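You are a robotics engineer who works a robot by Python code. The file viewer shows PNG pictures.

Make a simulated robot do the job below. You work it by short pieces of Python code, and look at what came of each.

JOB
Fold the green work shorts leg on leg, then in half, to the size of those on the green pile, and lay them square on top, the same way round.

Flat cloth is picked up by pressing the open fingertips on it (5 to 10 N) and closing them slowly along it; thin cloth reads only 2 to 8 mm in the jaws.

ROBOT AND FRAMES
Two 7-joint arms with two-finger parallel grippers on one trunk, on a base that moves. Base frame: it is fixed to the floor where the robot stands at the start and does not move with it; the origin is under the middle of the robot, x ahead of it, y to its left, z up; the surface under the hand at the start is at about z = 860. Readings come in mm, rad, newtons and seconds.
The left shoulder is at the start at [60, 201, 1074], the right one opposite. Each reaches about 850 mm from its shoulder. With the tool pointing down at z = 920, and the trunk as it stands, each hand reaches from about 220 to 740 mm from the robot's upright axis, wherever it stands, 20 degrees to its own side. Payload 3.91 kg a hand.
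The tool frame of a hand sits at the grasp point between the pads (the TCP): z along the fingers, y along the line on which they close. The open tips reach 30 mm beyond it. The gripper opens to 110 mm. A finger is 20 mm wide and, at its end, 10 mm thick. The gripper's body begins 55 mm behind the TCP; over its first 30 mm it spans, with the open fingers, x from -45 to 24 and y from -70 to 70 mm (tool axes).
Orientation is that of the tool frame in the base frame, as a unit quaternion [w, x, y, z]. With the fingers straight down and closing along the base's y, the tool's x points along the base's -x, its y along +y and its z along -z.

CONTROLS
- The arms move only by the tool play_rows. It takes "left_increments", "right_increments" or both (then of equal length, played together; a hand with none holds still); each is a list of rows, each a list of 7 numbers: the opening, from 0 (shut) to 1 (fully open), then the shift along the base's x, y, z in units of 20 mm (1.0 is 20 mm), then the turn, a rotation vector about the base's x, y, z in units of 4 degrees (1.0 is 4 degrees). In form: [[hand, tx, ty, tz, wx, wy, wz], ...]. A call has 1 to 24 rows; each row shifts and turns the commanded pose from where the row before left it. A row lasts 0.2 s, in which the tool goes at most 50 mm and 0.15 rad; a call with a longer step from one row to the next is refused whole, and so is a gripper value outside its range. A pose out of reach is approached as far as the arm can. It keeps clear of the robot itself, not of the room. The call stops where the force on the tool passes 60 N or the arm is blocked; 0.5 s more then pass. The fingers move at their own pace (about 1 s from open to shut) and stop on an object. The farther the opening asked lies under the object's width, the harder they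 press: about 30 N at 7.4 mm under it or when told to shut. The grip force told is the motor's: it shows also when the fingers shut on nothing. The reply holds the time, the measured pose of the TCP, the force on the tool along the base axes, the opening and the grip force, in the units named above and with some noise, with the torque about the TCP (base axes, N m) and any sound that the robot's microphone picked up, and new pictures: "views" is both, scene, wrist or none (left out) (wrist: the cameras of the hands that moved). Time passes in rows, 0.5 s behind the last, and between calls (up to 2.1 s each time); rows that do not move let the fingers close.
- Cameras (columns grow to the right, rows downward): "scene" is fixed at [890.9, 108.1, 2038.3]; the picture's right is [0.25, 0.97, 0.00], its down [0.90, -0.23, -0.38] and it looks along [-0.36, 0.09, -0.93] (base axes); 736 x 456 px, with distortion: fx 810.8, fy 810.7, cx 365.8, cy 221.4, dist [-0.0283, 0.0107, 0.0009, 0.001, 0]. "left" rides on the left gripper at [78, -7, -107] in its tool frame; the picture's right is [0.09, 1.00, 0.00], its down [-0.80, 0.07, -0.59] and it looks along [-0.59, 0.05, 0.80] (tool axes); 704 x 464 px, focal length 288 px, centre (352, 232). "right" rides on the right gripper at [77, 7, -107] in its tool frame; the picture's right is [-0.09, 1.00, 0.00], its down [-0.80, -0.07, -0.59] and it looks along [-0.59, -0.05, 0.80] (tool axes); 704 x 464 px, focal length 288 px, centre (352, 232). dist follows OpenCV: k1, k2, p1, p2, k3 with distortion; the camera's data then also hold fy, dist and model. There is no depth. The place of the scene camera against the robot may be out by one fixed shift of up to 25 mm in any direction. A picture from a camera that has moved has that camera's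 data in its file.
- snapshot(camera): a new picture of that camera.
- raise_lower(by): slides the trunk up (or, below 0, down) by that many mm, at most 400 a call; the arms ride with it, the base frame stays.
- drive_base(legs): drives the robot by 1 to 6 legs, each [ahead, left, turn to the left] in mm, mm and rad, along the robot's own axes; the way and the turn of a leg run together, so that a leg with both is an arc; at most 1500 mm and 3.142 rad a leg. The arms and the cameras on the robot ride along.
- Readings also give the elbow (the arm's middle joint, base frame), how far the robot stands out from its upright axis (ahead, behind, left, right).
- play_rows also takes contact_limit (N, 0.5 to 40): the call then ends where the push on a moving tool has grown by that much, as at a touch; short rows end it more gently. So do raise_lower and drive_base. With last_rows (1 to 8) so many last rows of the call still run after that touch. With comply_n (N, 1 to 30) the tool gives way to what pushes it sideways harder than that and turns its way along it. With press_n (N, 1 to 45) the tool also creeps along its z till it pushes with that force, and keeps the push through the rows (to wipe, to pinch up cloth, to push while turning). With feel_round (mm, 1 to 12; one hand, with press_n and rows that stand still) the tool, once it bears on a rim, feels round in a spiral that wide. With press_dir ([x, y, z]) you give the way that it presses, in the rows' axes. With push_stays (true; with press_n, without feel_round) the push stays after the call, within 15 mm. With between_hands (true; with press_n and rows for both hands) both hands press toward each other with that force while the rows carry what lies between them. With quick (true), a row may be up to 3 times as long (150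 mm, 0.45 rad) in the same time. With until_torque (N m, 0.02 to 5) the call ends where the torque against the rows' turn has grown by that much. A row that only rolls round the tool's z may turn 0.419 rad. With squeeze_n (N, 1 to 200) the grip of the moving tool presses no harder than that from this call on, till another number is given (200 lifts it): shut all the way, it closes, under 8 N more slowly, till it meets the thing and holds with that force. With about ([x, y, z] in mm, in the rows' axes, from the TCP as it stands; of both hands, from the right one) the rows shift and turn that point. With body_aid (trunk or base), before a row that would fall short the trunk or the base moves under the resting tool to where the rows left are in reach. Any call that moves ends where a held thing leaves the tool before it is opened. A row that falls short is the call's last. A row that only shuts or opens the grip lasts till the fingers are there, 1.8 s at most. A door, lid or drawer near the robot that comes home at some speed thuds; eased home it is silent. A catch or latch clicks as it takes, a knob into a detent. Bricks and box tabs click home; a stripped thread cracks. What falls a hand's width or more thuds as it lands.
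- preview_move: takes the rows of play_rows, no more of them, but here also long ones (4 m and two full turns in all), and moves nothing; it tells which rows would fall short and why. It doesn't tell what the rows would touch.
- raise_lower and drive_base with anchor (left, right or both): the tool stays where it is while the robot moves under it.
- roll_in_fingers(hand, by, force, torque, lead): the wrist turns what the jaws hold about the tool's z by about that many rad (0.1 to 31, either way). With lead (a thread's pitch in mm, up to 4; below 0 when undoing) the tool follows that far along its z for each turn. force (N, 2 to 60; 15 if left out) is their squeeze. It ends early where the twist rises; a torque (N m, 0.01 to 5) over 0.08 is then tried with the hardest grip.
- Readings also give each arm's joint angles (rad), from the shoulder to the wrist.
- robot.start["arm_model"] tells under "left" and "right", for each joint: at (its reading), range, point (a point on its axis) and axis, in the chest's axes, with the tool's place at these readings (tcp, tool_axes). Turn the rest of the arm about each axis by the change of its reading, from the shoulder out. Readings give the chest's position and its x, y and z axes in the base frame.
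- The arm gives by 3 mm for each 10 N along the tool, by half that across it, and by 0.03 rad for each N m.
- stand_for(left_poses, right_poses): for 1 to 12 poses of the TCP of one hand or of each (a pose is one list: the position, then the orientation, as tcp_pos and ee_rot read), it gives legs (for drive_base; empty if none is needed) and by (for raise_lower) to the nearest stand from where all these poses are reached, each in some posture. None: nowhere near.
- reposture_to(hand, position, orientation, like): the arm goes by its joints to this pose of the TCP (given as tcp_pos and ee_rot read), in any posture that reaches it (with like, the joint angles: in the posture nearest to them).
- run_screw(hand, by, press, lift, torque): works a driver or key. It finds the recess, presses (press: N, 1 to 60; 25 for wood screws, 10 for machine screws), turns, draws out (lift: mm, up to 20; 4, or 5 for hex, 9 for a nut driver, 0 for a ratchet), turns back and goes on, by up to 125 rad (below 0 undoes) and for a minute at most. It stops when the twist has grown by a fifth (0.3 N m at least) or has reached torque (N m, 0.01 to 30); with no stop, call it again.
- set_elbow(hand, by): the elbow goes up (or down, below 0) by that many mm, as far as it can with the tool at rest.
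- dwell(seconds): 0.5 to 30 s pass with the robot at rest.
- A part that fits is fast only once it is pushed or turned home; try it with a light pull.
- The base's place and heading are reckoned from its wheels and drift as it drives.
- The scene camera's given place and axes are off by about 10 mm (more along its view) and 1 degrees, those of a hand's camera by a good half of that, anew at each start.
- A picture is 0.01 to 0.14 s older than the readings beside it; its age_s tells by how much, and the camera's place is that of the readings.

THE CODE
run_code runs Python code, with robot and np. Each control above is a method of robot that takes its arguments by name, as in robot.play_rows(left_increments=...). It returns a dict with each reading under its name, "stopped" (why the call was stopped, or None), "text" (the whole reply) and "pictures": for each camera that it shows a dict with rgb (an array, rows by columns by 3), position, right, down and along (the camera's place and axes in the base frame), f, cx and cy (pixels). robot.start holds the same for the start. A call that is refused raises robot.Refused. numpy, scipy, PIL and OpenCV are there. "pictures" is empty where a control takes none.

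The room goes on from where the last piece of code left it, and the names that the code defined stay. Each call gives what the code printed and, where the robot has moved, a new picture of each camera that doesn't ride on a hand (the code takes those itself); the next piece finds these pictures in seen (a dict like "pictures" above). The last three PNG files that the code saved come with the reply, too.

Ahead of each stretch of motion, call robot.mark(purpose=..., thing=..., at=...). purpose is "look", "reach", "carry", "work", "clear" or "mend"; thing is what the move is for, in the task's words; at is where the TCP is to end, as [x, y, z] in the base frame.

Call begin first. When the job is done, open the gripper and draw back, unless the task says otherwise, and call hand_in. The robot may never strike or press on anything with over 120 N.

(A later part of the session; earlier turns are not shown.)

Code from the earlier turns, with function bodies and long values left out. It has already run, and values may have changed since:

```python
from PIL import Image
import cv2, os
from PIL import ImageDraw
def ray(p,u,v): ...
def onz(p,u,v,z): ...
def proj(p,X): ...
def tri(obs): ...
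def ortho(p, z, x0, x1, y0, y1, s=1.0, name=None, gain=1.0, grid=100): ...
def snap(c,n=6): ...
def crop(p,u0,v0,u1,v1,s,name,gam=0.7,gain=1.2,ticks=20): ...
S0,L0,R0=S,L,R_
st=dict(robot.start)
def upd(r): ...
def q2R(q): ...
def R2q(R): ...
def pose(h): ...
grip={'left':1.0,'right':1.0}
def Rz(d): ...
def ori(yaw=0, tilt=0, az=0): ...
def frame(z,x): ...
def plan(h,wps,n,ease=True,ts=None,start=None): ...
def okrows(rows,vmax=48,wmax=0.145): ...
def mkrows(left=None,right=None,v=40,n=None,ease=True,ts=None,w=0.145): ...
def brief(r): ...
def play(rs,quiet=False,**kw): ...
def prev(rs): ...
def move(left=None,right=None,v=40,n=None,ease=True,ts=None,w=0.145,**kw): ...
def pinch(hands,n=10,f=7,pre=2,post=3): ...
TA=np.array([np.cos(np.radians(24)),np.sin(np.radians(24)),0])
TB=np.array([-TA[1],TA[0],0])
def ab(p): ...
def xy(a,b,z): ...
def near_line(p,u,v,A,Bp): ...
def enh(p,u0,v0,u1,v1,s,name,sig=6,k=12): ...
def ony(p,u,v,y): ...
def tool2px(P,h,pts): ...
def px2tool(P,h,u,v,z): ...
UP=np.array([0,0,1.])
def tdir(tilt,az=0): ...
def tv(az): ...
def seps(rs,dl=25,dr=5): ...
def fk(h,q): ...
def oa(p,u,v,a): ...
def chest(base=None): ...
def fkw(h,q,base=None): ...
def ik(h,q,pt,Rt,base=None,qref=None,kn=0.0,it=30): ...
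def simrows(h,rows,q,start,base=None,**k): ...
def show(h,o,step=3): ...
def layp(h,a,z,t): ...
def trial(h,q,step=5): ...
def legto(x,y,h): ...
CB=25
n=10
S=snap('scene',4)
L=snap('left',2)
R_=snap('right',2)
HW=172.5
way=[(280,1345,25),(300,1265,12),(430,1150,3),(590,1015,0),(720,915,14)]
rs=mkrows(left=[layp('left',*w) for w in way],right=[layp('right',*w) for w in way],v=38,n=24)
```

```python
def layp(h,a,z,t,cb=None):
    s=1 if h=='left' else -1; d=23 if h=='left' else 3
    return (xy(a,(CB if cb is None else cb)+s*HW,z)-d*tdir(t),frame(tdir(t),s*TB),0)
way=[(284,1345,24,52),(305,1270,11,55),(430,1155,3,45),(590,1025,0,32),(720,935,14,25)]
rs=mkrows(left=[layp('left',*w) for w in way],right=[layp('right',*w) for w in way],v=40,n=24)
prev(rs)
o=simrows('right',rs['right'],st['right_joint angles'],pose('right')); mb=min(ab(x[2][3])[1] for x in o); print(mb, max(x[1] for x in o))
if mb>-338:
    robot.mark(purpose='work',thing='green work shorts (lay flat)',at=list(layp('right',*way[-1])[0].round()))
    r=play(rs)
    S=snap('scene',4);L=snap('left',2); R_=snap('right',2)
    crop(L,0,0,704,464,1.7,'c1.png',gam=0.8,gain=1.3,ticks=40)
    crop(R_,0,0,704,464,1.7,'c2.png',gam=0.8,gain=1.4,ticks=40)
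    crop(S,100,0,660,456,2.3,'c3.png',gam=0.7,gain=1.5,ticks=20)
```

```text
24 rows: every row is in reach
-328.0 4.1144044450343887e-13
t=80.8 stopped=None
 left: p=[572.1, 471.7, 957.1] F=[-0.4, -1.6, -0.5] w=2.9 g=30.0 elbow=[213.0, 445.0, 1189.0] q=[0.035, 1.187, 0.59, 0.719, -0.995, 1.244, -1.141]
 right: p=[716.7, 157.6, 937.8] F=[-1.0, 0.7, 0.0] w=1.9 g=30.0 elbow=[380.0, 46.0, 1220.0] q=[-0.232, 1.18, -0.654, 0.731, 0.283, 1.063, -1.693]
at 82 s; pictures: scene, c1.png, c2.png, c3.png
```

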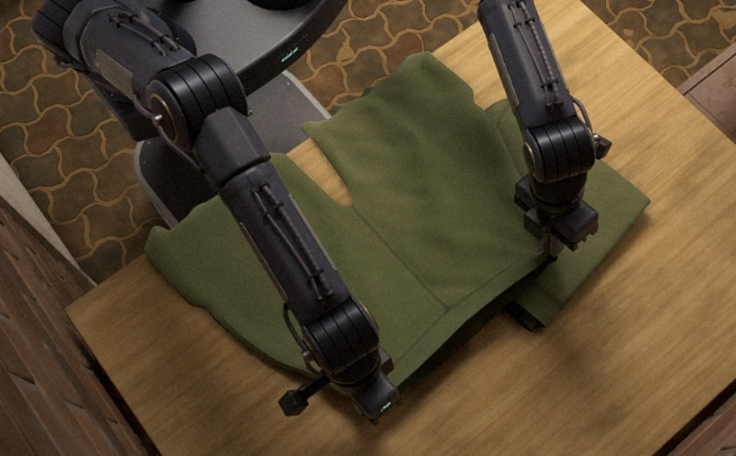

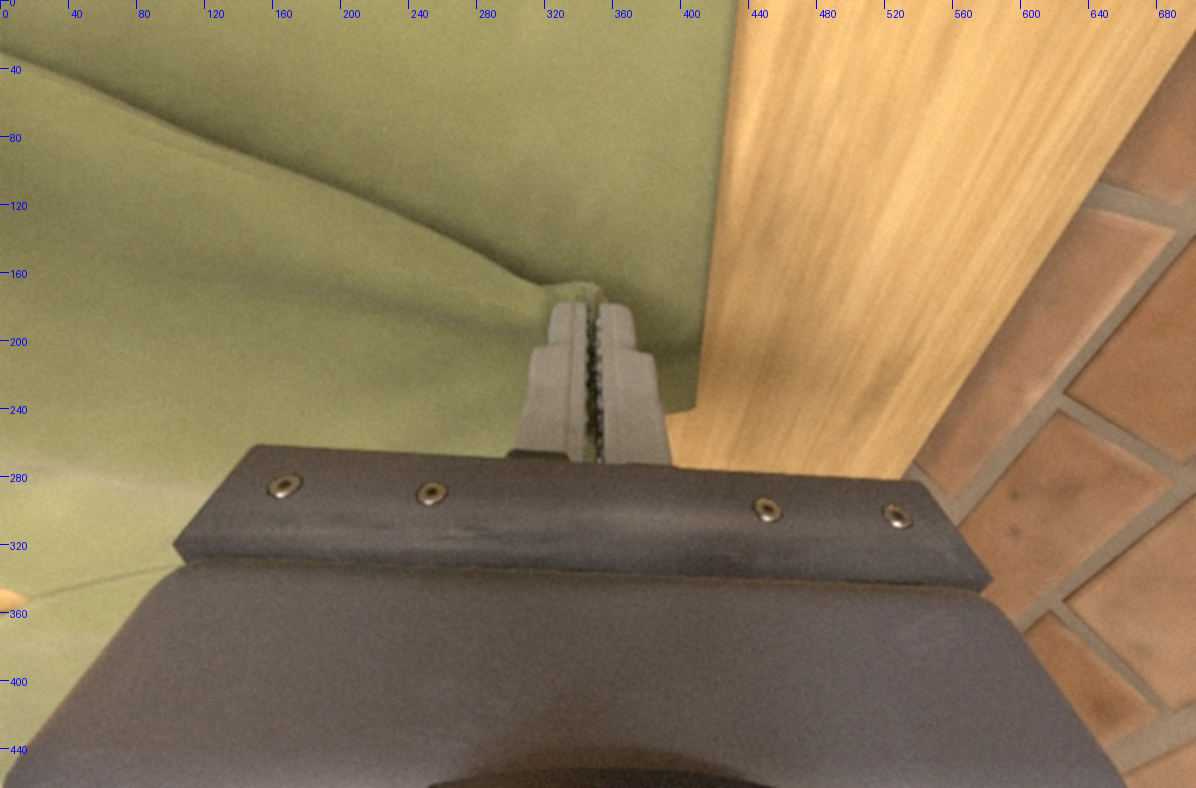

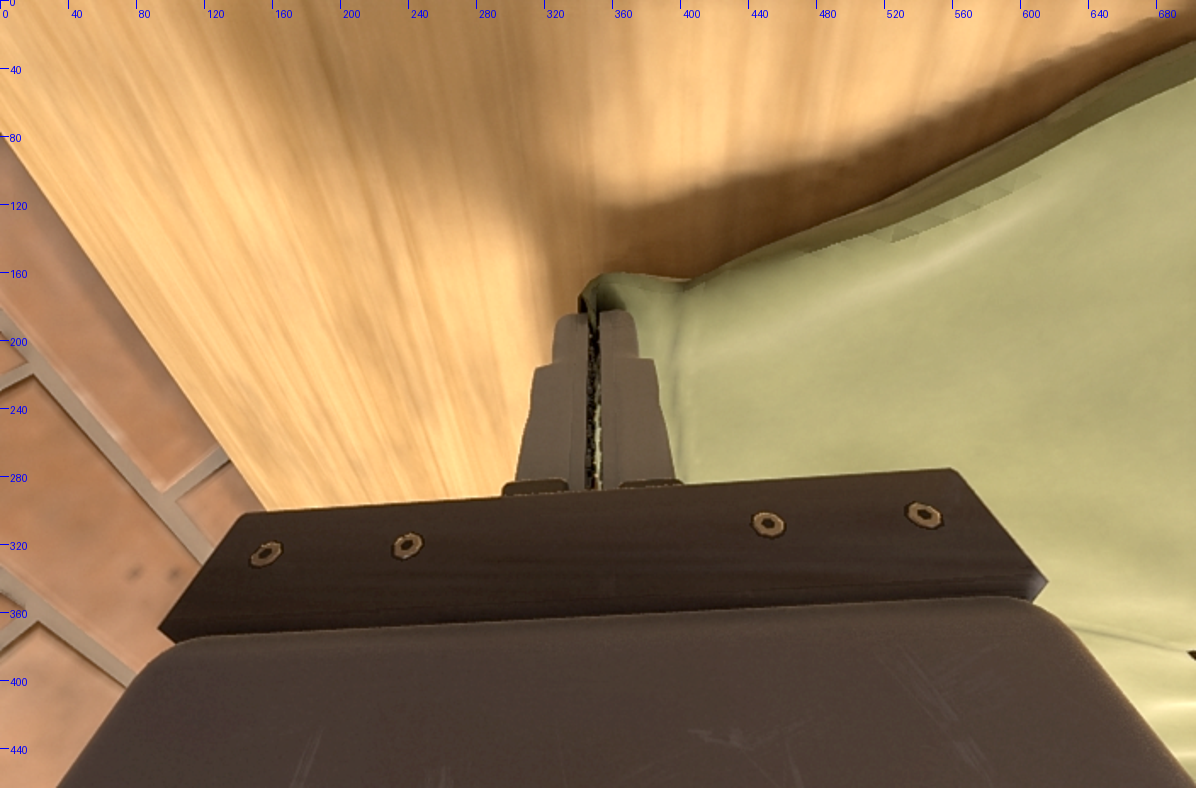

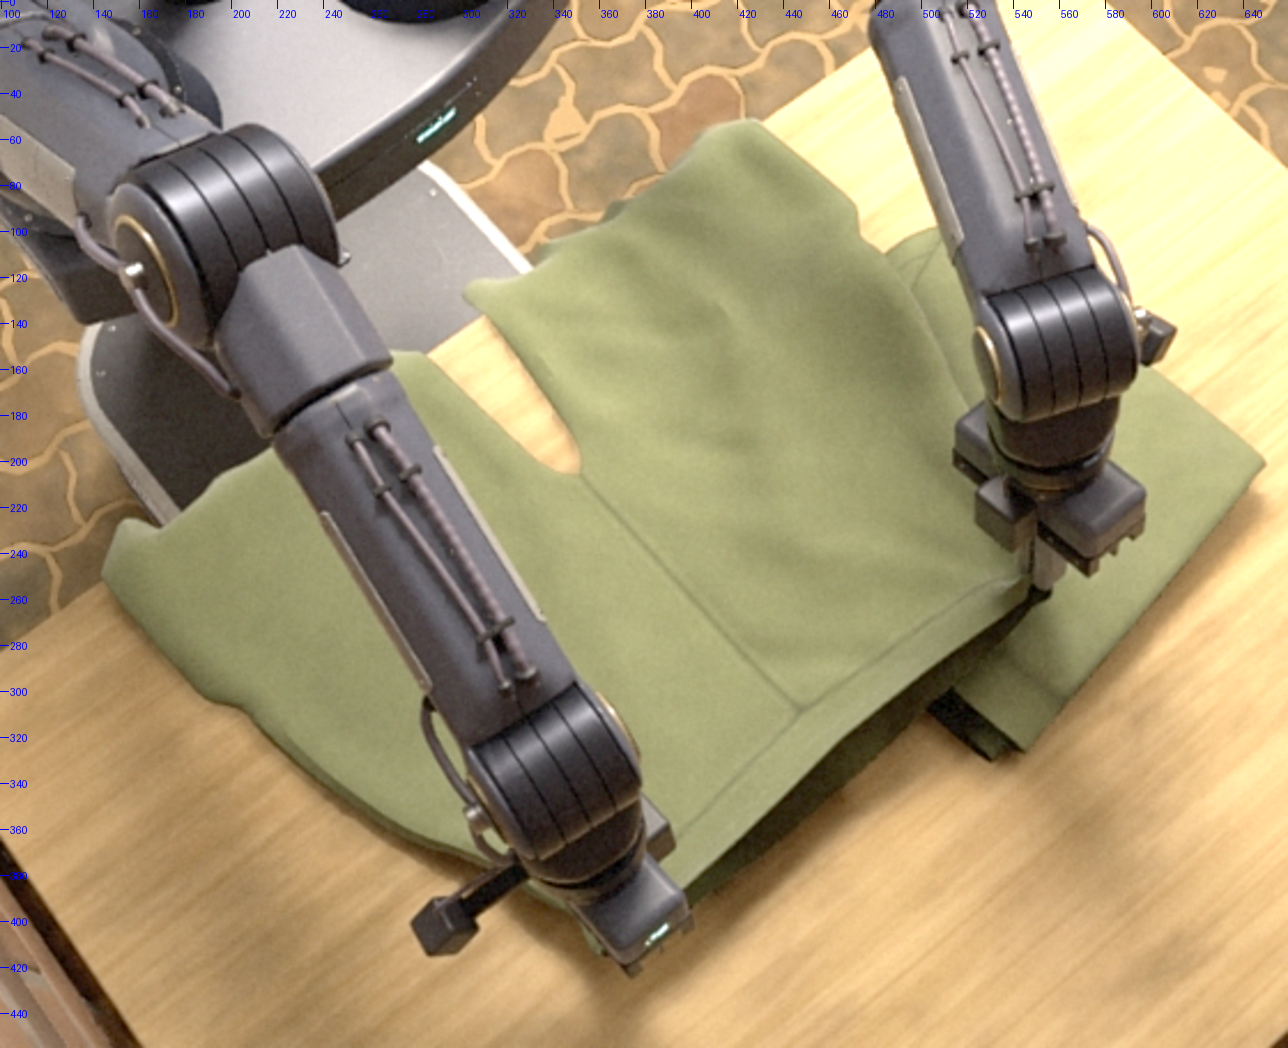

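```python
def orthoT(p,z,a0=200,a1=1000,b0=-450,b1=600,s=1.2,name='o.png',gam=0.75,gain=1.4,grid=50,marks=()):
    # table view: a grows downward, b to the right (same sense as the scene camera)
    A,Bb=np.meshgrid(np.arange(a0,a1,1/s),np.arange(b0,b1,1/s),indexing='ij')
    X=A[...,None]*TA+Bb[...,None]*TB+UP*z
    uv=proj(p,X).astype(np.float32)
    im=cv2.remap(p['rgb'],uv[...,0],uv[...,1],cv2.INTER_CUBIC)
    im=(np.clip((im/255.)**gam*gain,0,1)*255).astype(np.uint8)
    I=Image.fromarray(im); D=ImageDraw.Draw(I,'RGBA')
    for a in range(int(np.ceil(a0/grid)*grid),int(a1),grid):
        D.line([(0,(a-a0)*s),(I.width,(a-a0)*s)],fill=(255,255,255,45)); D.text((2,(a-a0)*s),f'a{a}',fill=(0,0,255,255))
    for b in range(int(np.ceil(b0/grid)*grid),int(b1),grid):
        D.line([((b-b0)*s,0),((b-b0)*s,I.height)],fill=(255,255,255,45)); D.text(((b-b0)*s+2,2),f'b{b}',fill=(0,0,255,255))
    for m in marks:
        pts=[((b-b0)*s,(a-a0)*s) for a,b in m]
        if len(pts)==1: x,y=pts[0]; D.ellipse([x-3,y-3,x+3,y+3],outline=(255,0,0,255))
        else: D.line(pts,fill=(255,0,0,200))
    I.save(name); return I
orthoT(S,866,name='o1.png')
orthoT(S0,888,name='o2.png',a0=400,a1=850,b0=50,b1=470,s=2.4)
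```

```text
at 82 s; pictures: o1.png, o2.png
```

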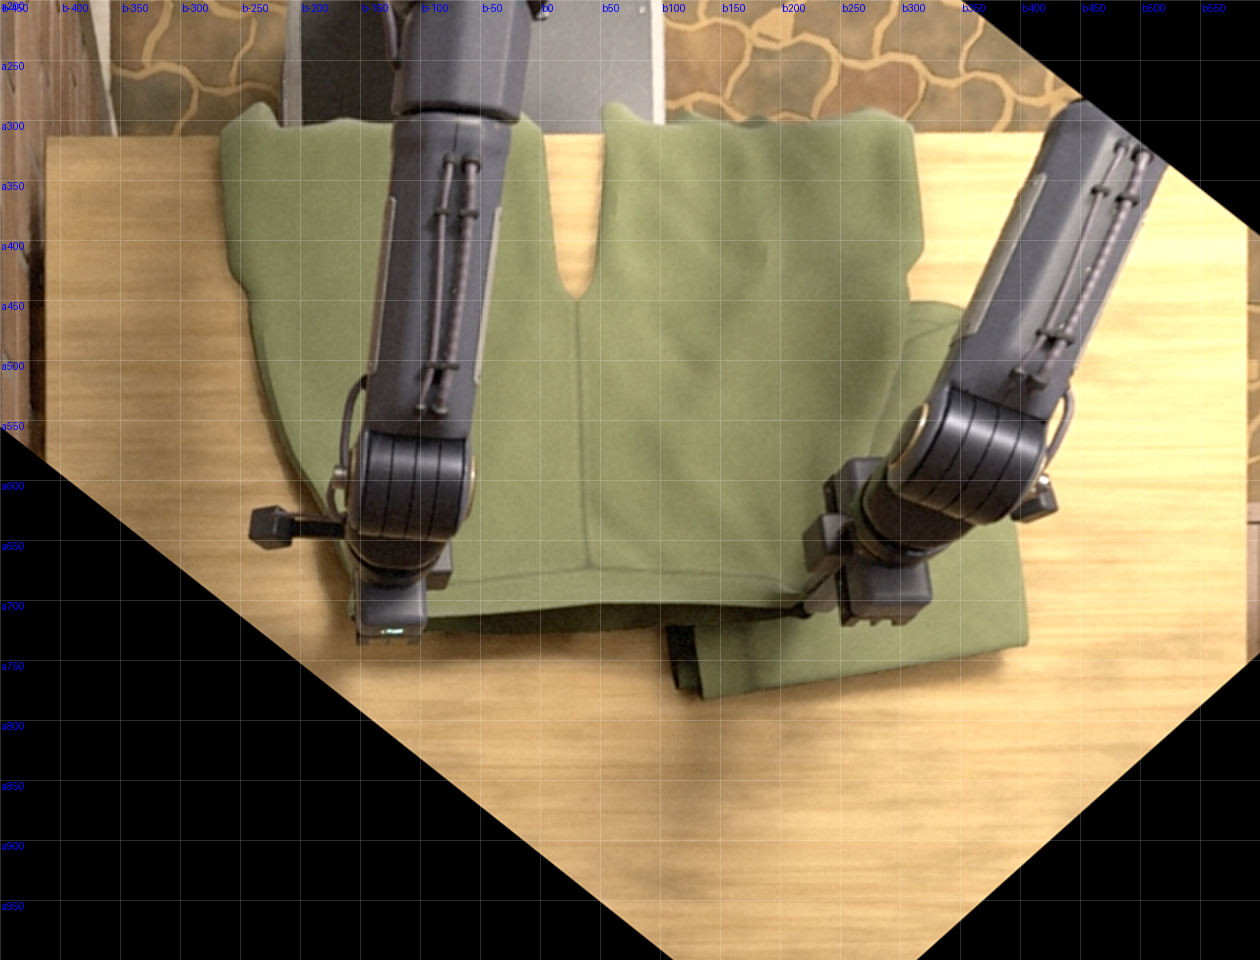

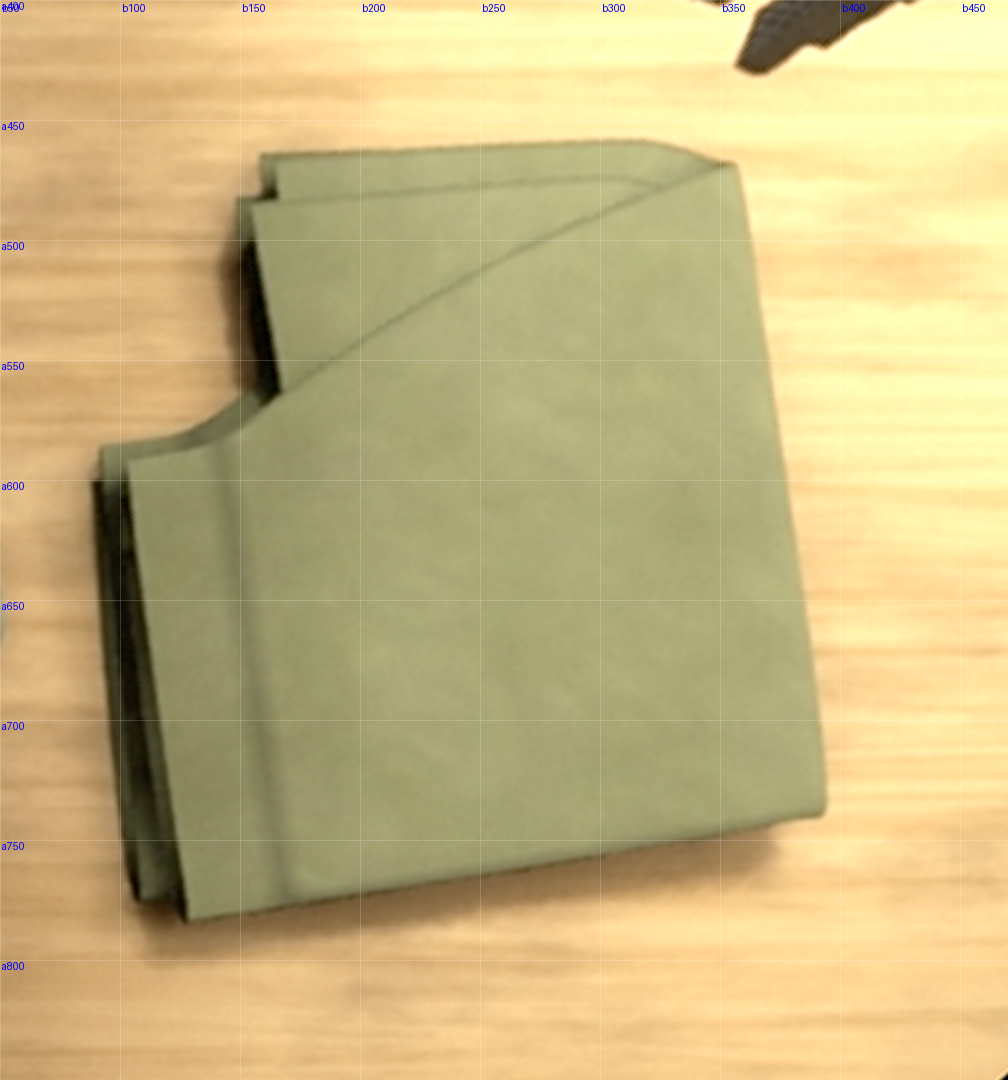

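```python
robot.mark(purpose='work',thing='green work shorts (draw the hems onto the table)',at=list(xy(812,-147,903).round()))
r=move(left=[layp('left',726,918,14)],right=[layp('right',724,903,14)],n=4)
r=upd(robot.drive_base(legs=[[88,0,0]])); brief(r); print(r['text'].split('trunk travel')[1])
S=snap('scene',4);L=snap('left',2); R_=snap('right',2)
crop(L,0,0,704,464,1.5,'c1.png',gam=0.8,gain=1.3,ticks=40)
crop(R_,0,0,704,464,1.5,'c2.png',gam=0.8,gain=1.4,ticks=40)
orthoT(S,866,name='o1.png')
```

```text
t=83.5 stopped=None
 left: p=[577.7, 473.3, 939.9] F=[-0.2, -2.2, -0.3] w=2.9 g=30.0 elbow=[220.0, 442.0, 1177.0] q=[0.031, 1.23, 0.581, 0.681, -0.997, 1.23, -1.157]
 right: p=[721.1, 159.2, 905.7] F=[-0.9, 1.3, 0.2] w=1.9 g=29.9 elbow=[389.0, 47.0, 1200.0] q=[-0.199, 1.234, -0.634, 0.709, 0.288, 1.023, -1.689]
t=85.0 stopped=None
 left: p=[658.9, 509.6, 939.9] F=[0.5, -1.7, -0.5] w=2.9 g=30.3 elbow=[301.0, 478.0, 1175.0] q=[0.033, 1.234, 0.586, 0.67, -0.99, 1.237, -1.166]
 right: p=[801.7, 195.3, 905.3] F=[-0.8, 1.0, 0.2] w=1.9 g=30.2 elbow=[470.0, 83.0, 1201.0] q=[-0.201, 1.234, -0.635, 0.712, 0.288, 1.021, -1.689]
 left (down, up): [-518.0, 72.0]
robot x, y, heading: [53.8, 98.8, 0.417]
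stands out: [760.0, 290.0, 330.0, 320.0]
chest position: [59.6, 97.7, 1073.7]
chest axes: [[0.9134, 0.407, -0.0036], [-0.407, 0.9134, 0.0], [0.0033, 0.0015, 1.0]]
at 85 s; pictures: scene, c1.png, c2.png, o1.png
```

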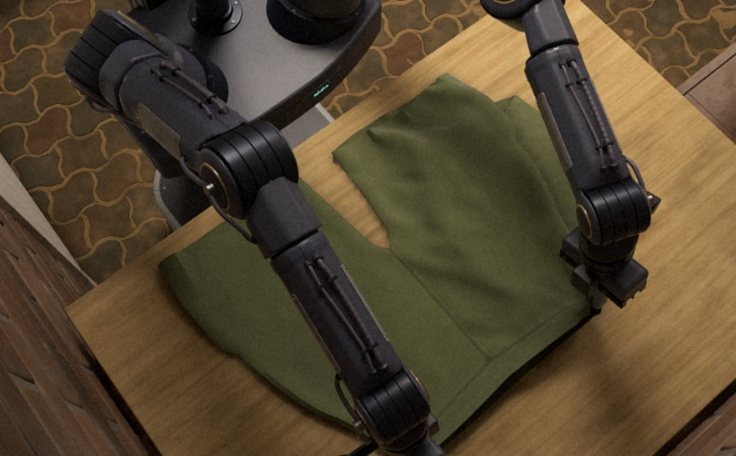

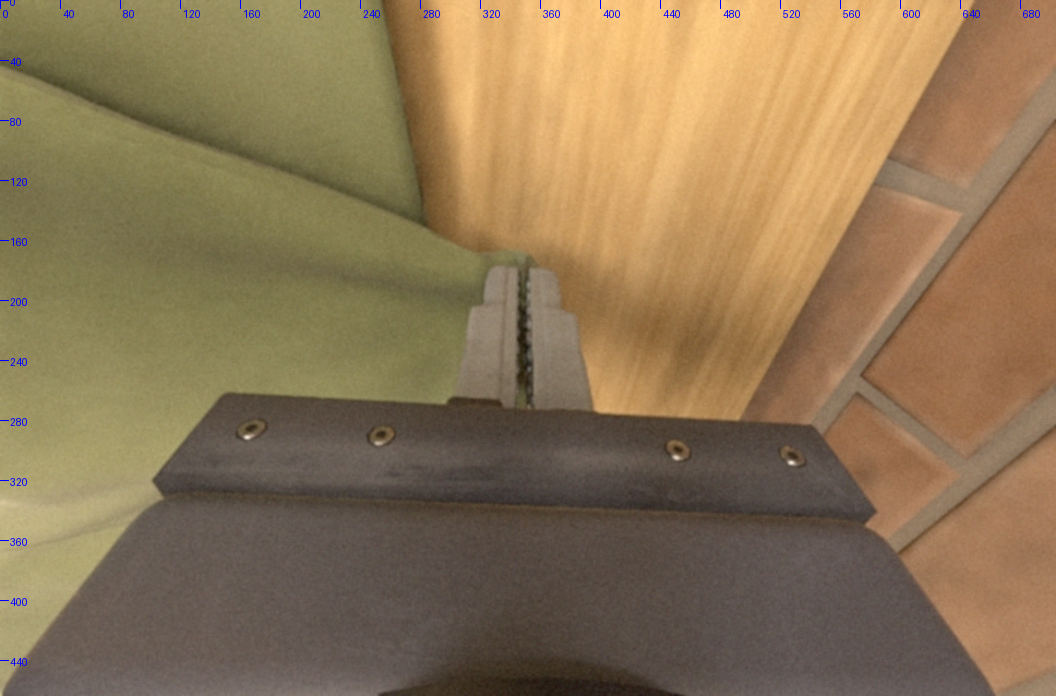

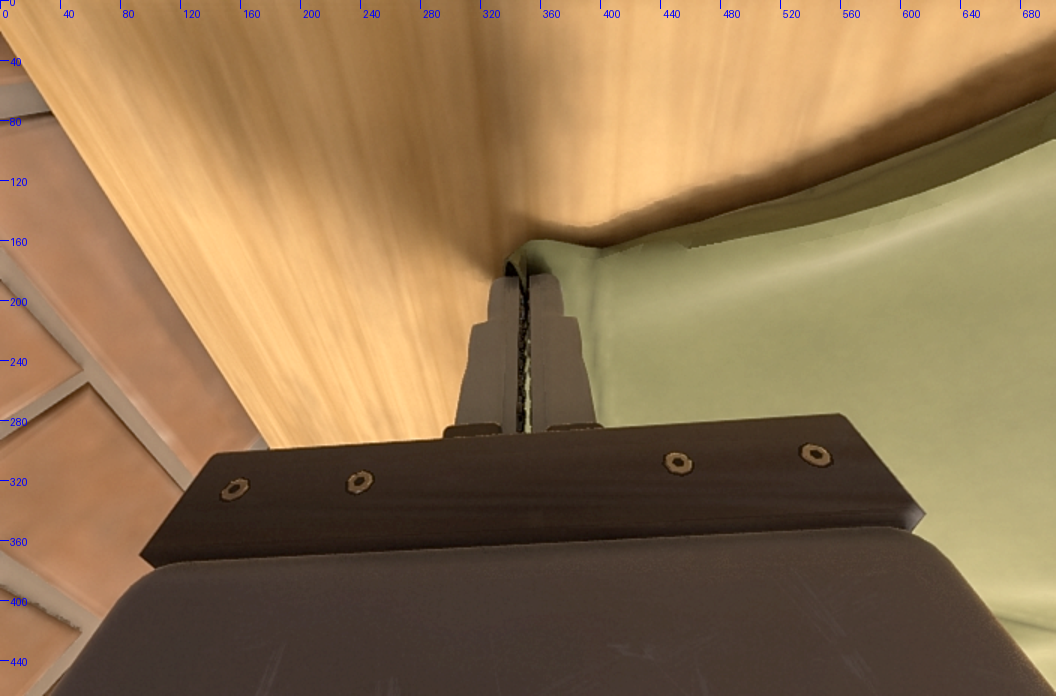

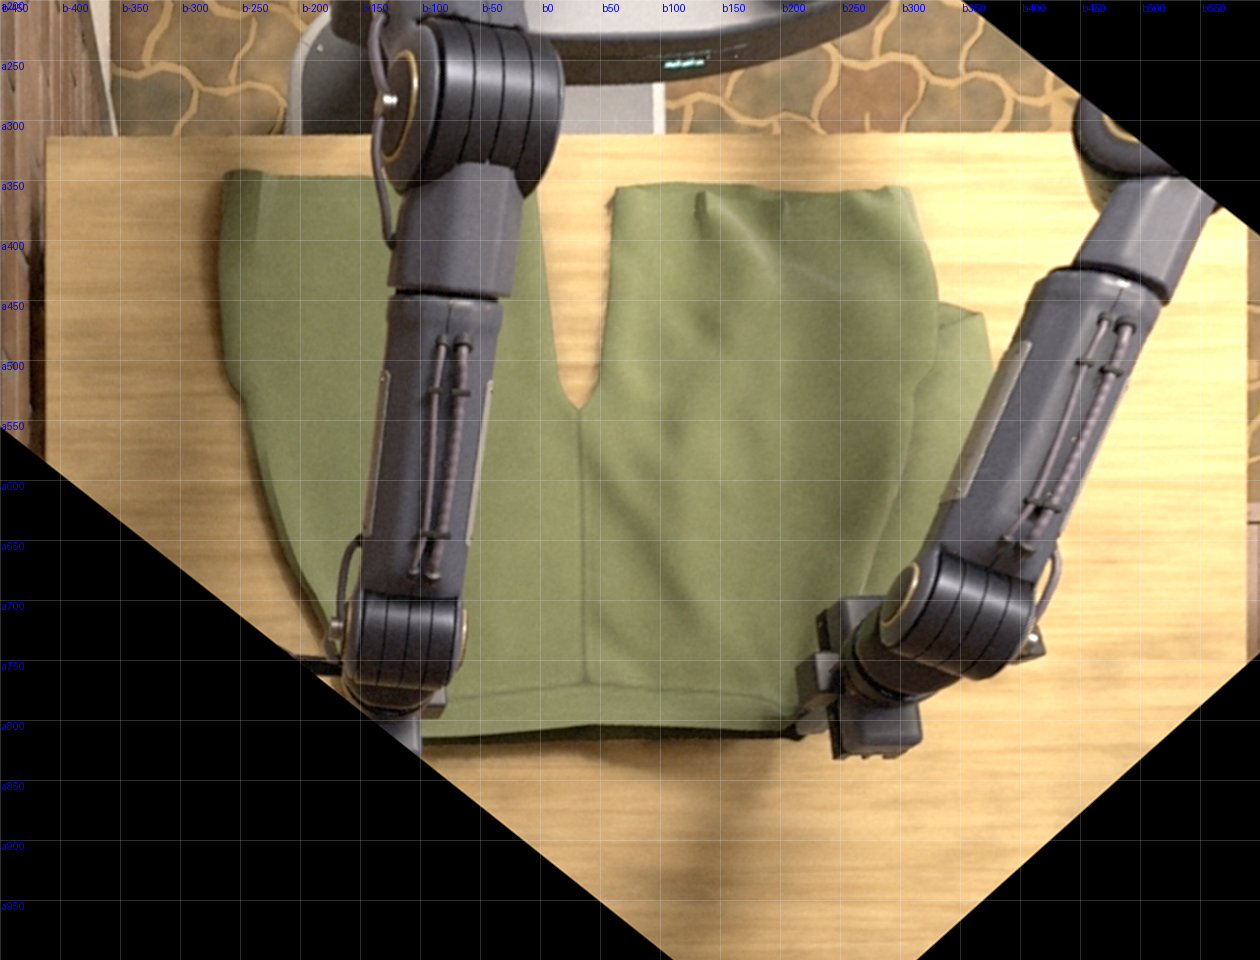

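```python
p,Rc=pose('right')
RH=frame(tdir(45,90),-TB)
tipH=xy(380,290,866)
preH=tipH-30*tdir(45,90)+np.array([0,0,65])-TB*25
rel=[[0.15,0,0,0,0,0,0],[0.3,0,0,0,0,0,0]]
g0=grip['right']; grip['right']=0.3
rs=mkrows(right=[(p+[0,0,50]+TA*8,None,0.3),(xy(560,-40,1010),frame(tdir(30,75),-TB),0.4),(preH,RH,0.4)],v=42)
grip['right']=g0
prev(rs); o=simrows('right',rs['right'],st['right_joint angles'],pose('right')); show('right',o,4)
rs2={'right':rs['right']+plan('right',[(tipH-30*tdir(45,90)+[0,0,8],RH,0.4)],3,start=(preH,RH))}
prev(rs2)
pts=fkw('left',st['left_joint angles'])[2]; print([ (ab(x),x[2].round()) for x in pts[[1,3,5]]])
```

```text
26 rows: every row is in reach
right 0 [-0.19  1.23 -0.64  0.66  0.29  1.07 -1.68] err 0.0 elbow [ 466. -117.] 1199.0 wrist [ 766. -148.] 1120.0
right 4 [-0.2   1.15 -0.61  0.64  0.31  1.18 -1.71] err 0.0 elbow [ 456. -127.] 1223.0 wrist [ 762. -159.] 1170.0
right 8 [-0.35  0.8  -0.54  1.26  0.38  0.99 -1.82] err 0.0 elbow [ 381. -140.] 1323.0 wrist [ 664. -156.] 1192.0
right 12 [-0.45  0.46 -0.45  1.83  0.49  0.8  -1.91] err 0.0 elbow [ 290. -179.] 1380.0 wrist [ 532. -139.] 1187.0
right 16 [-0.57  0.38 -0.33  2.11  0.65  0.62 -1.87] err 0.0 elbow [ 260. -181.] 1391.0 wrist [453. -79.] 1169.0
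right 20 [-0.61  0.53 -0.06  2.18  1.    0.37 -1.96] err 0.0 elbow [ 292. -146.] 1381.0 wrist [407.  11.] 1137.0
right 24 [-0.46  0.78  0.36  2.11  1.41  0.07 -2.29] err 0.0 elbow [ 365. -121.] 1336.0 wrist [383.  86.] 1104.0
right 25 [-0.3   0.89  0.59  2.09  1.4  -0.1  -2.34] err 0.0 elbow [ 403. -137.] 1300.0 wrist [380.  99.] 1097.0
29 rows: every row is in reach
[(array([153., 266.]), np.float64(1074.0)), (array([472., 314.]), np.float64(1175.0)), (array([759., 198.]), np.float64(1140.0))]
at 85 s; pictures: scene
```

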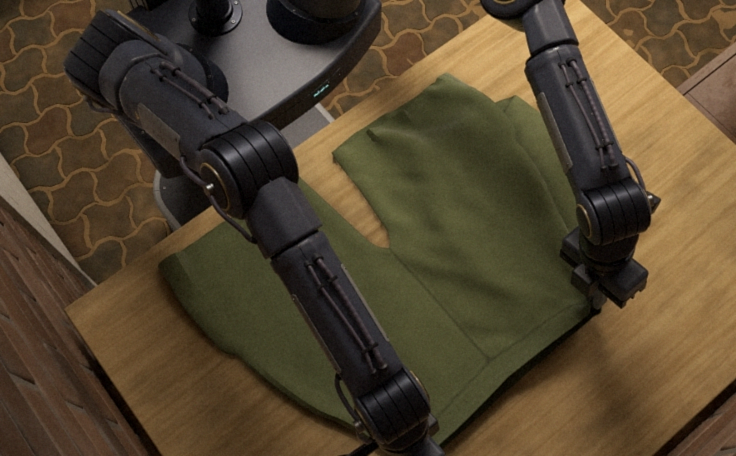

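```python
p,Rc=pose('right')
robot.mark(purpose='clear',thing='green work shorts (right waist corner)',at=list((p+[0,0,50]+TA*8).round()))
r=play({'right':[[0.28,0,0,0,0,0,0]]},quiet=True)
r=move(right=[(p+[0,0,55]+TA*6,None,0.3)],n=3)
R_=snap('right',2); Rw=R_
crop(R_,200,0,704,300,2.4,'c2.png',gam=0.8,gain=1.4,ticks=40)
```

```text
t=87.0 stopped=None
 left: p=[658.5, 509.5, 940.3] F=[-0.1, -0.9, 0.0] w=2.9 g=30.4 elbow=[300.0, 478.0, 1176.0] q=[0.033, 1.234, 0.585, 0.67, -0.99, 1.237, -1.166]
 right: p=[807.0, 198.5, 960.8] F=[-0.2, -0.2, 0.3] w=33.9 g=0.0 elbow=[467.0, 78.0, 1212.0] q=[-0.202, 1.197, -0.635, 0.595, 0.262, 1.169, -1.663]
at 87 s; pictures: scene, c2.png
```

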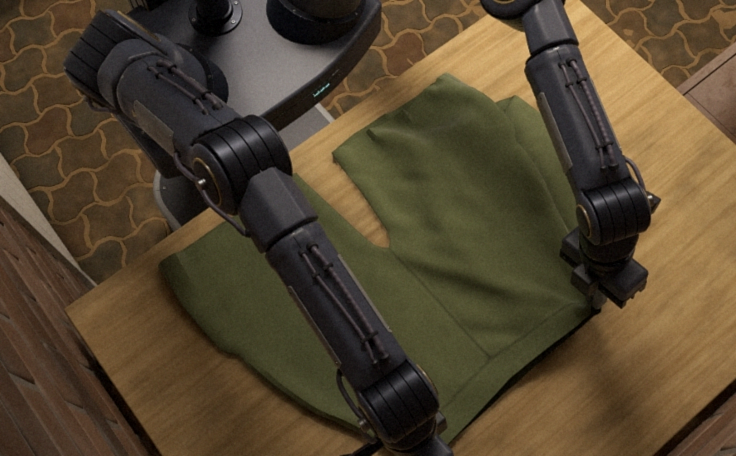

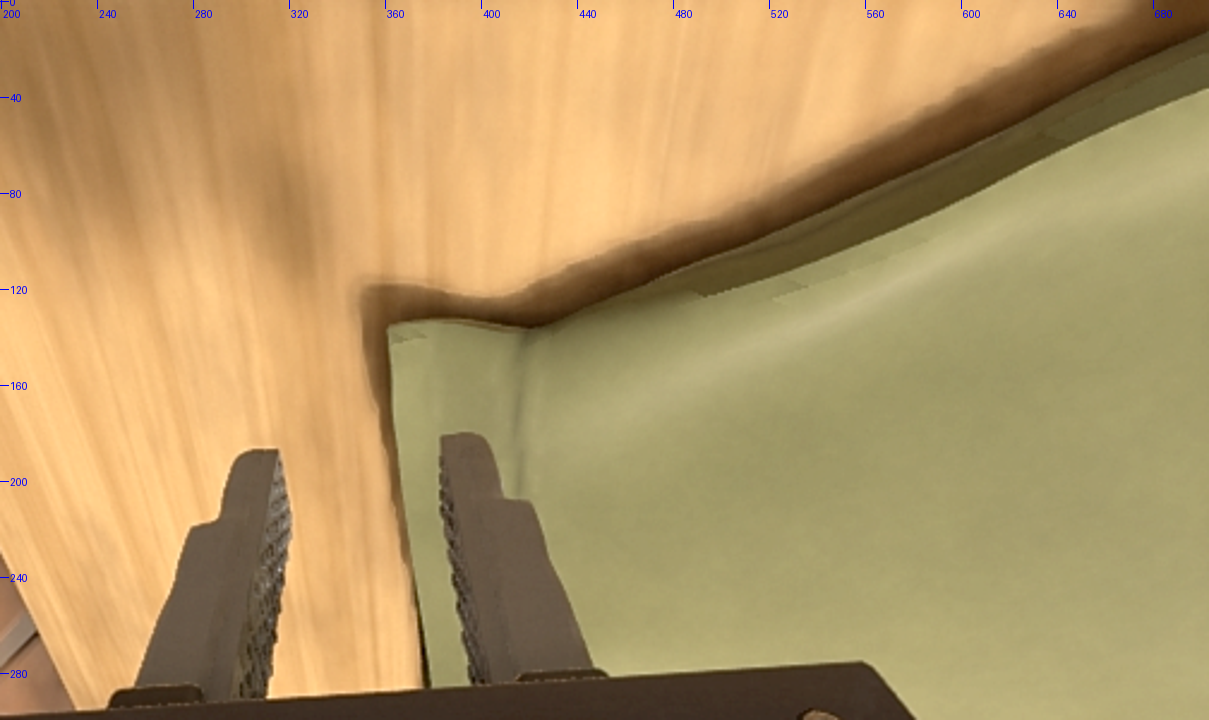

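```python
for z in (865,880): print('right waist corner',ab(onz(Rw,361,135,z)),ab(onz(Rw,420,135,z)),ab(onz(Rw,377,285,z)))
RH=frame(tdir(40,90),-TB)
tipH=xy(380,290,866)
preH=tipH-30*tdir(40,90)+np.array([0,0,60])-TB*22
rs=mkrows(right=[(xy(560,-30,1000),frame(tdir(28,70),-TB),0.4),(preH,RH,0.4)],v=42)
prev(rs)
robot.mark(purpose='reach',thing='green work shorts (left hem corner)',at=list((tipH-30*tdir(40,90)).round()))
r=play(rs)
S=snap('scene',4); R_=snap('right',2)
crop(R_,100,0,604,300,2.4,'c2.png',gam=0.8,gain=1.4,ticks=40)
orthoT(S,866,name='o1.png')
orthoT(R_,868,280,520,180,420,4,name='o2.png',grid=20)
```

```text
right waist corner [ 834. -158.] [ 793. -157.] [829.  -6.]
right waist corner [ 830. -163.] [ 793. -162.] [825. -22.]
18 rows: every row is in reach
t=91.1 stopped=None
 left: p=[658.1, 509.9, 940.1] F=[-0.2, -0.8, -0.1] w=2.9 g=29.8 elbow=[301.0, 478.0, 1175.0] q=[0.031, 1.237, 0.585, 0.665, -0.99, 1.239, -1.168]
 right: p=[245.7, 381.8, 948.7] F=[-0.6, 0.2, 1.0] w=42.9 g=0.0 elbow=[335.0, 69.0, 1351.0] q=[-0.698, 0.789, 0.168, 2.042, 1.073, 0.126, -1.822]
at 91 s; pictures: scene, c2.png, o1.png, o2.png
```

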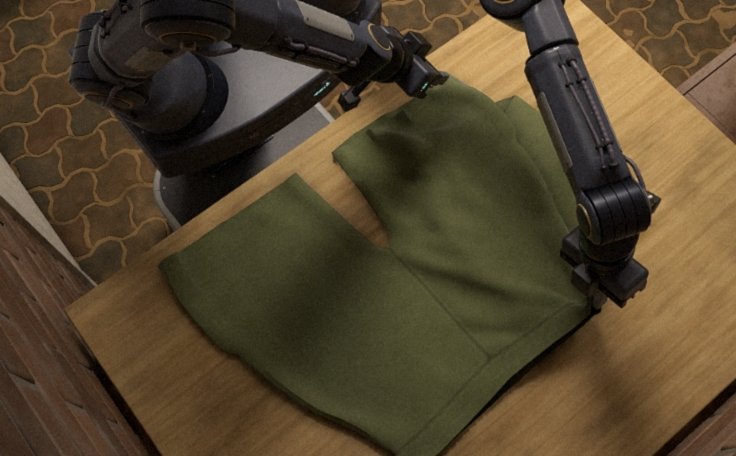

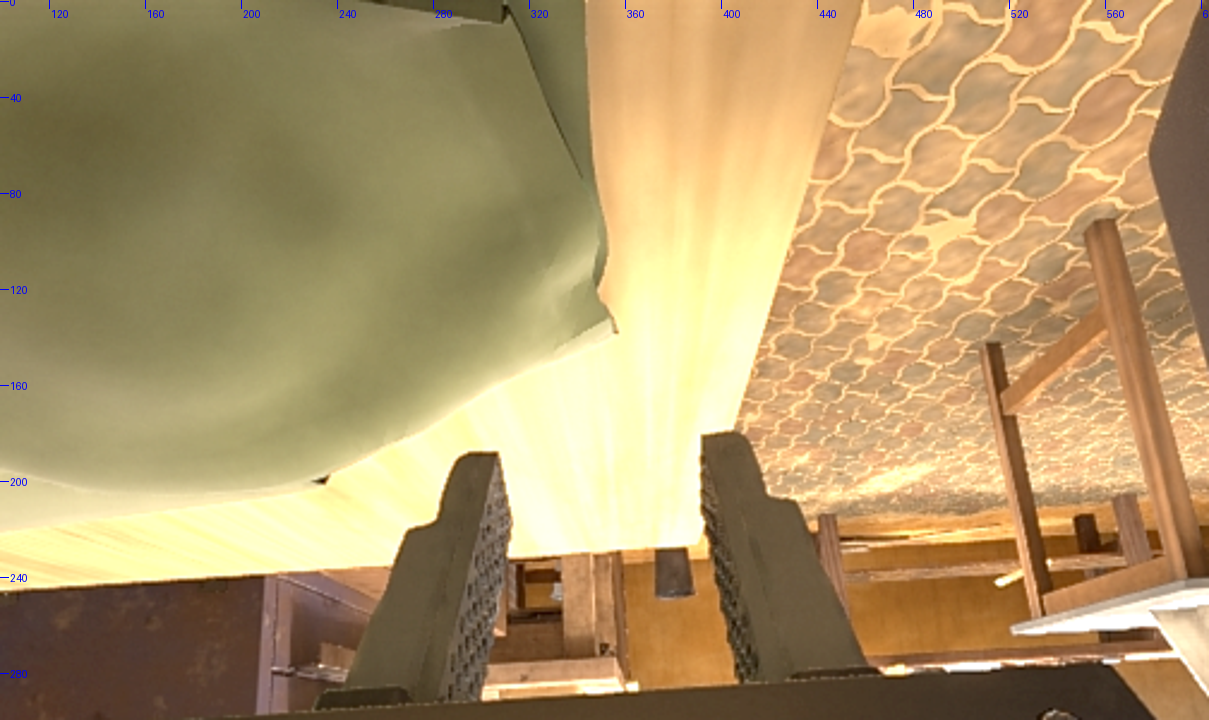

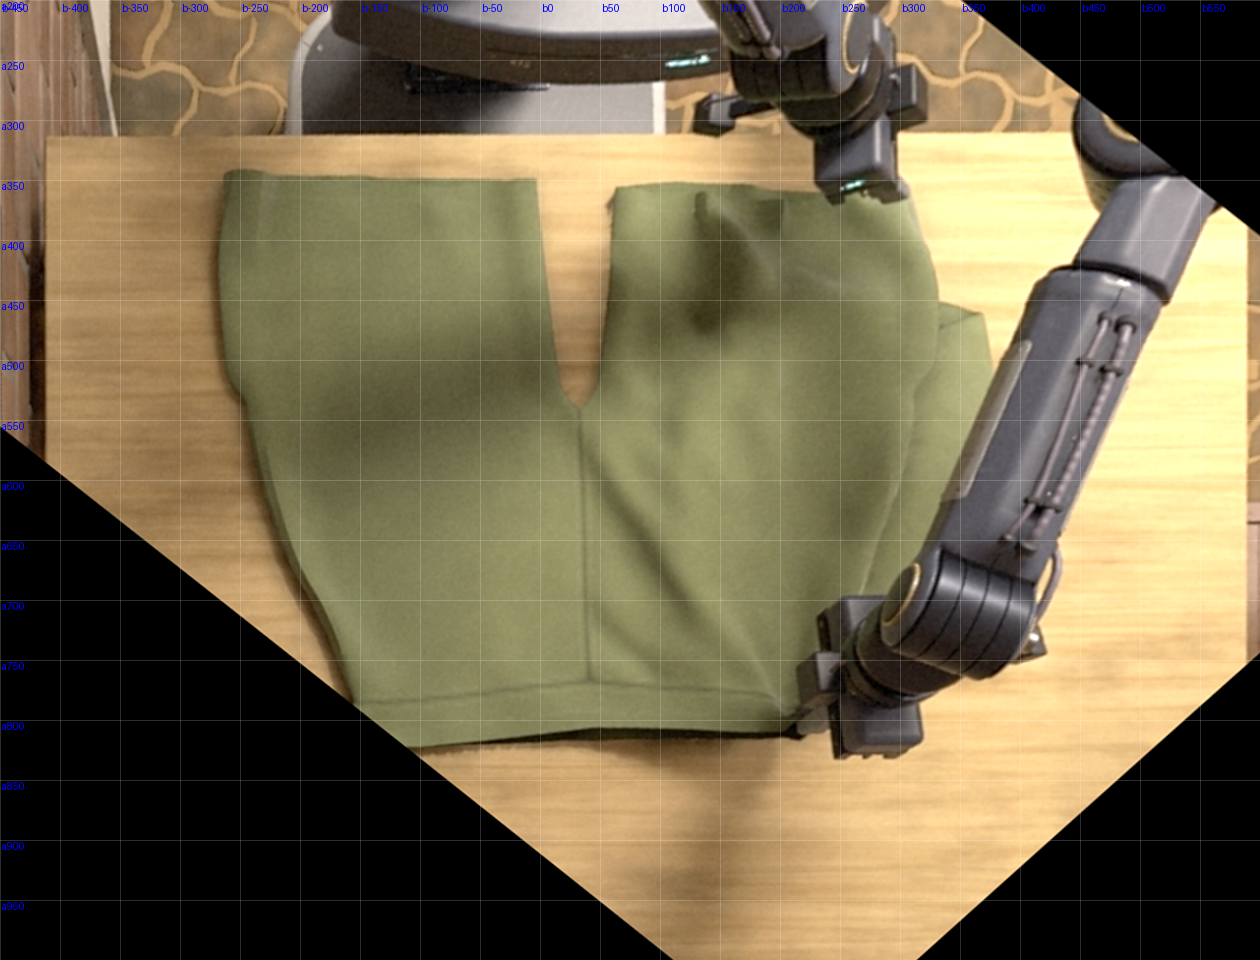

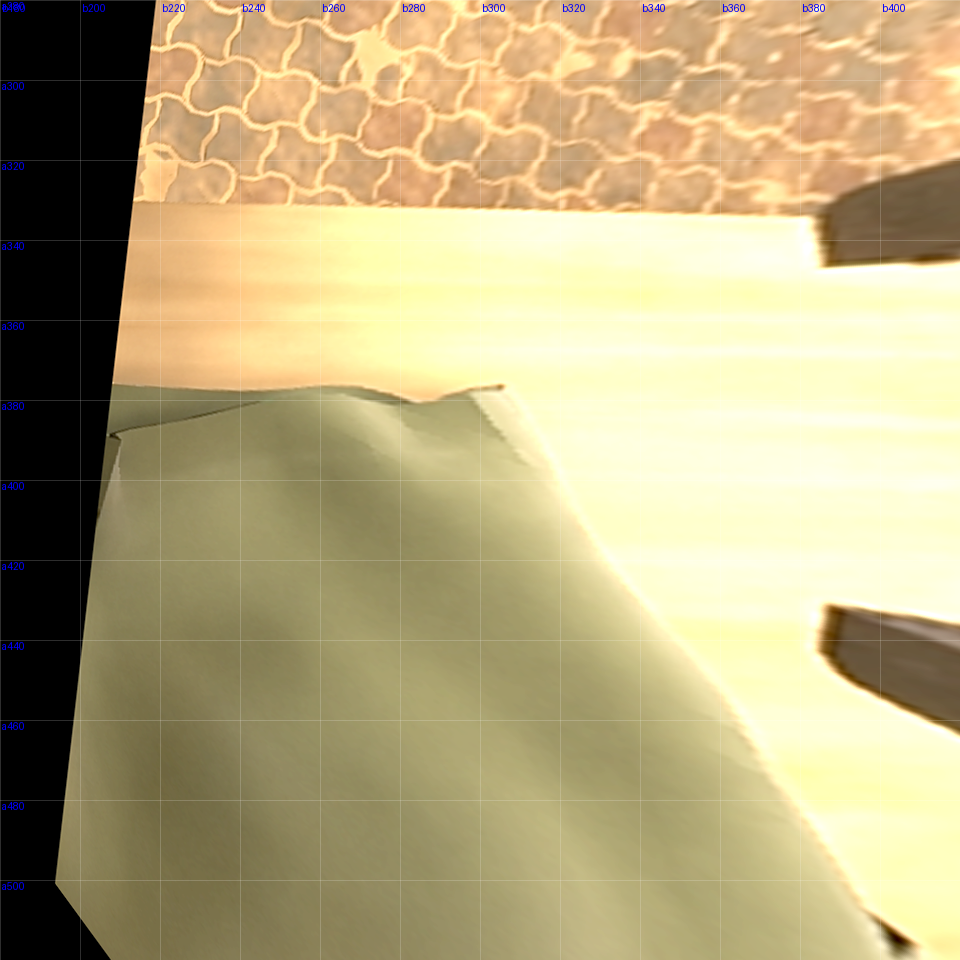

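```python
RHcam=R_; SH=S
tcp=xy(405,279,895)
robot.mark(purpose='reach',thing='green work shorts (left hem corner)',at=list(tcp.round()))
r=move(right=[(tcp+[0,0,12],RH,0.4)],n=4,quiet=True)
r=move(right=[(tcp+[0,0,-8],RH,0.4)],v=3,ease=False,contact_limit=4)
R_=snap('right',2)
crop(R_,200,60,500,290,4,'c2.png',gam=0.9,gain=1.2,ticks=20)
```

```text
t=94.2 stopped=stopped in row 7 (right hand): the force on the tool changed by as much as was asked; the commanded pose now lies on the row's line, as far along as the tool got
 left: p=[657.7, 510.0, 941.1] F=[0.0, -1.2, -0.2] w=2.9 g=29.6 elbow=[301.0, 478.0, 1176.0] q=[0.033, 1.234, 0.585, 0.667, -0.988, 1.239, -1.168]
 right: p=[256.9, 419.4, 892.6] F=[0.4, -0.2, 2.5] w=42.9 g=0.1 elbow=[382.0, 113.0, 1291.0] q=[-0.56, 1.026, 0.288, 1.895, 1.019, 0.028, -1.906]
at 94 s; pictures: scene, c2.png
```

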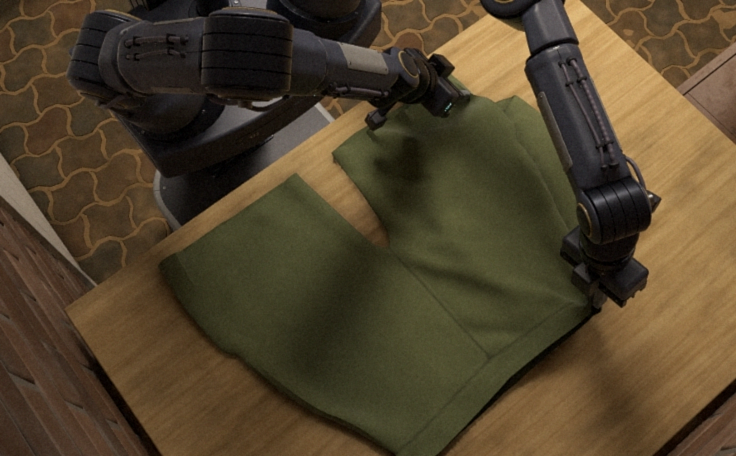

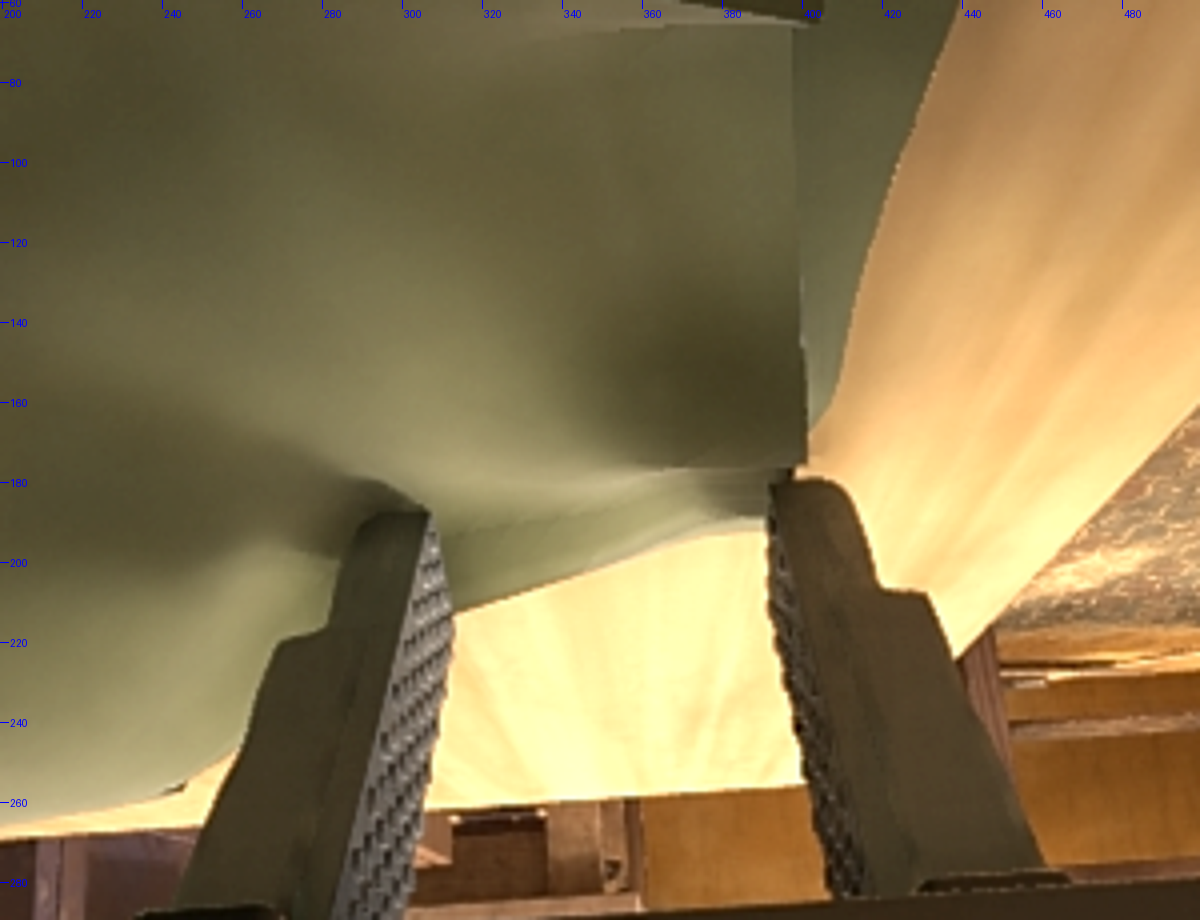

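```python
def pinch(hands,n=6,f=7,pre=2,post=3,**kw):
    rs={}
    for h in hands:
        g=grip[h]
        rs[h]=[[g,0,0,0,0,0,0]]*pre+[[float(g*(1-(i+1)/n)),0,0,0,0,0,0] for i in range(n)]+[[0,0,0,0,0,0,0]]*post
    return play(rs,press_n=f,**kw)
robot.mark(purpose='work',thing='green work shorts (pinch the left hem corner)',at=list(pose('right')[0].round()))
r=pinch(['right'],press_dir=[0,0,-1])
R_=snap('right',2)
crop(R_,200,60,500,290,4,'c2.png',gam=0.9,gain=1.2,ticks=20)
```

```text
t=101.8 stopped=None
 left: p=[657.6, 510.0, 941.2] F=[-0.8, -1.3, -0.3] w=2.9 g=29.9 elbow=[301.0, 478.0, 1176.0] q=[0.031, 1.234, 0.585, 0.667, -0.988, 1.241, -1.168]
 right: p=[256.5, 419.7, 892.1] F=[1.8, 0.8, 7.0] w=8.2 g=4.0 elbow=[392.0, 110.0, 1285.0] q=[-0.522, 1.038, 0.333, 1.902, 1.004, -0.014, -1.916]
at 102 s; pictures: scene, c2.png
```

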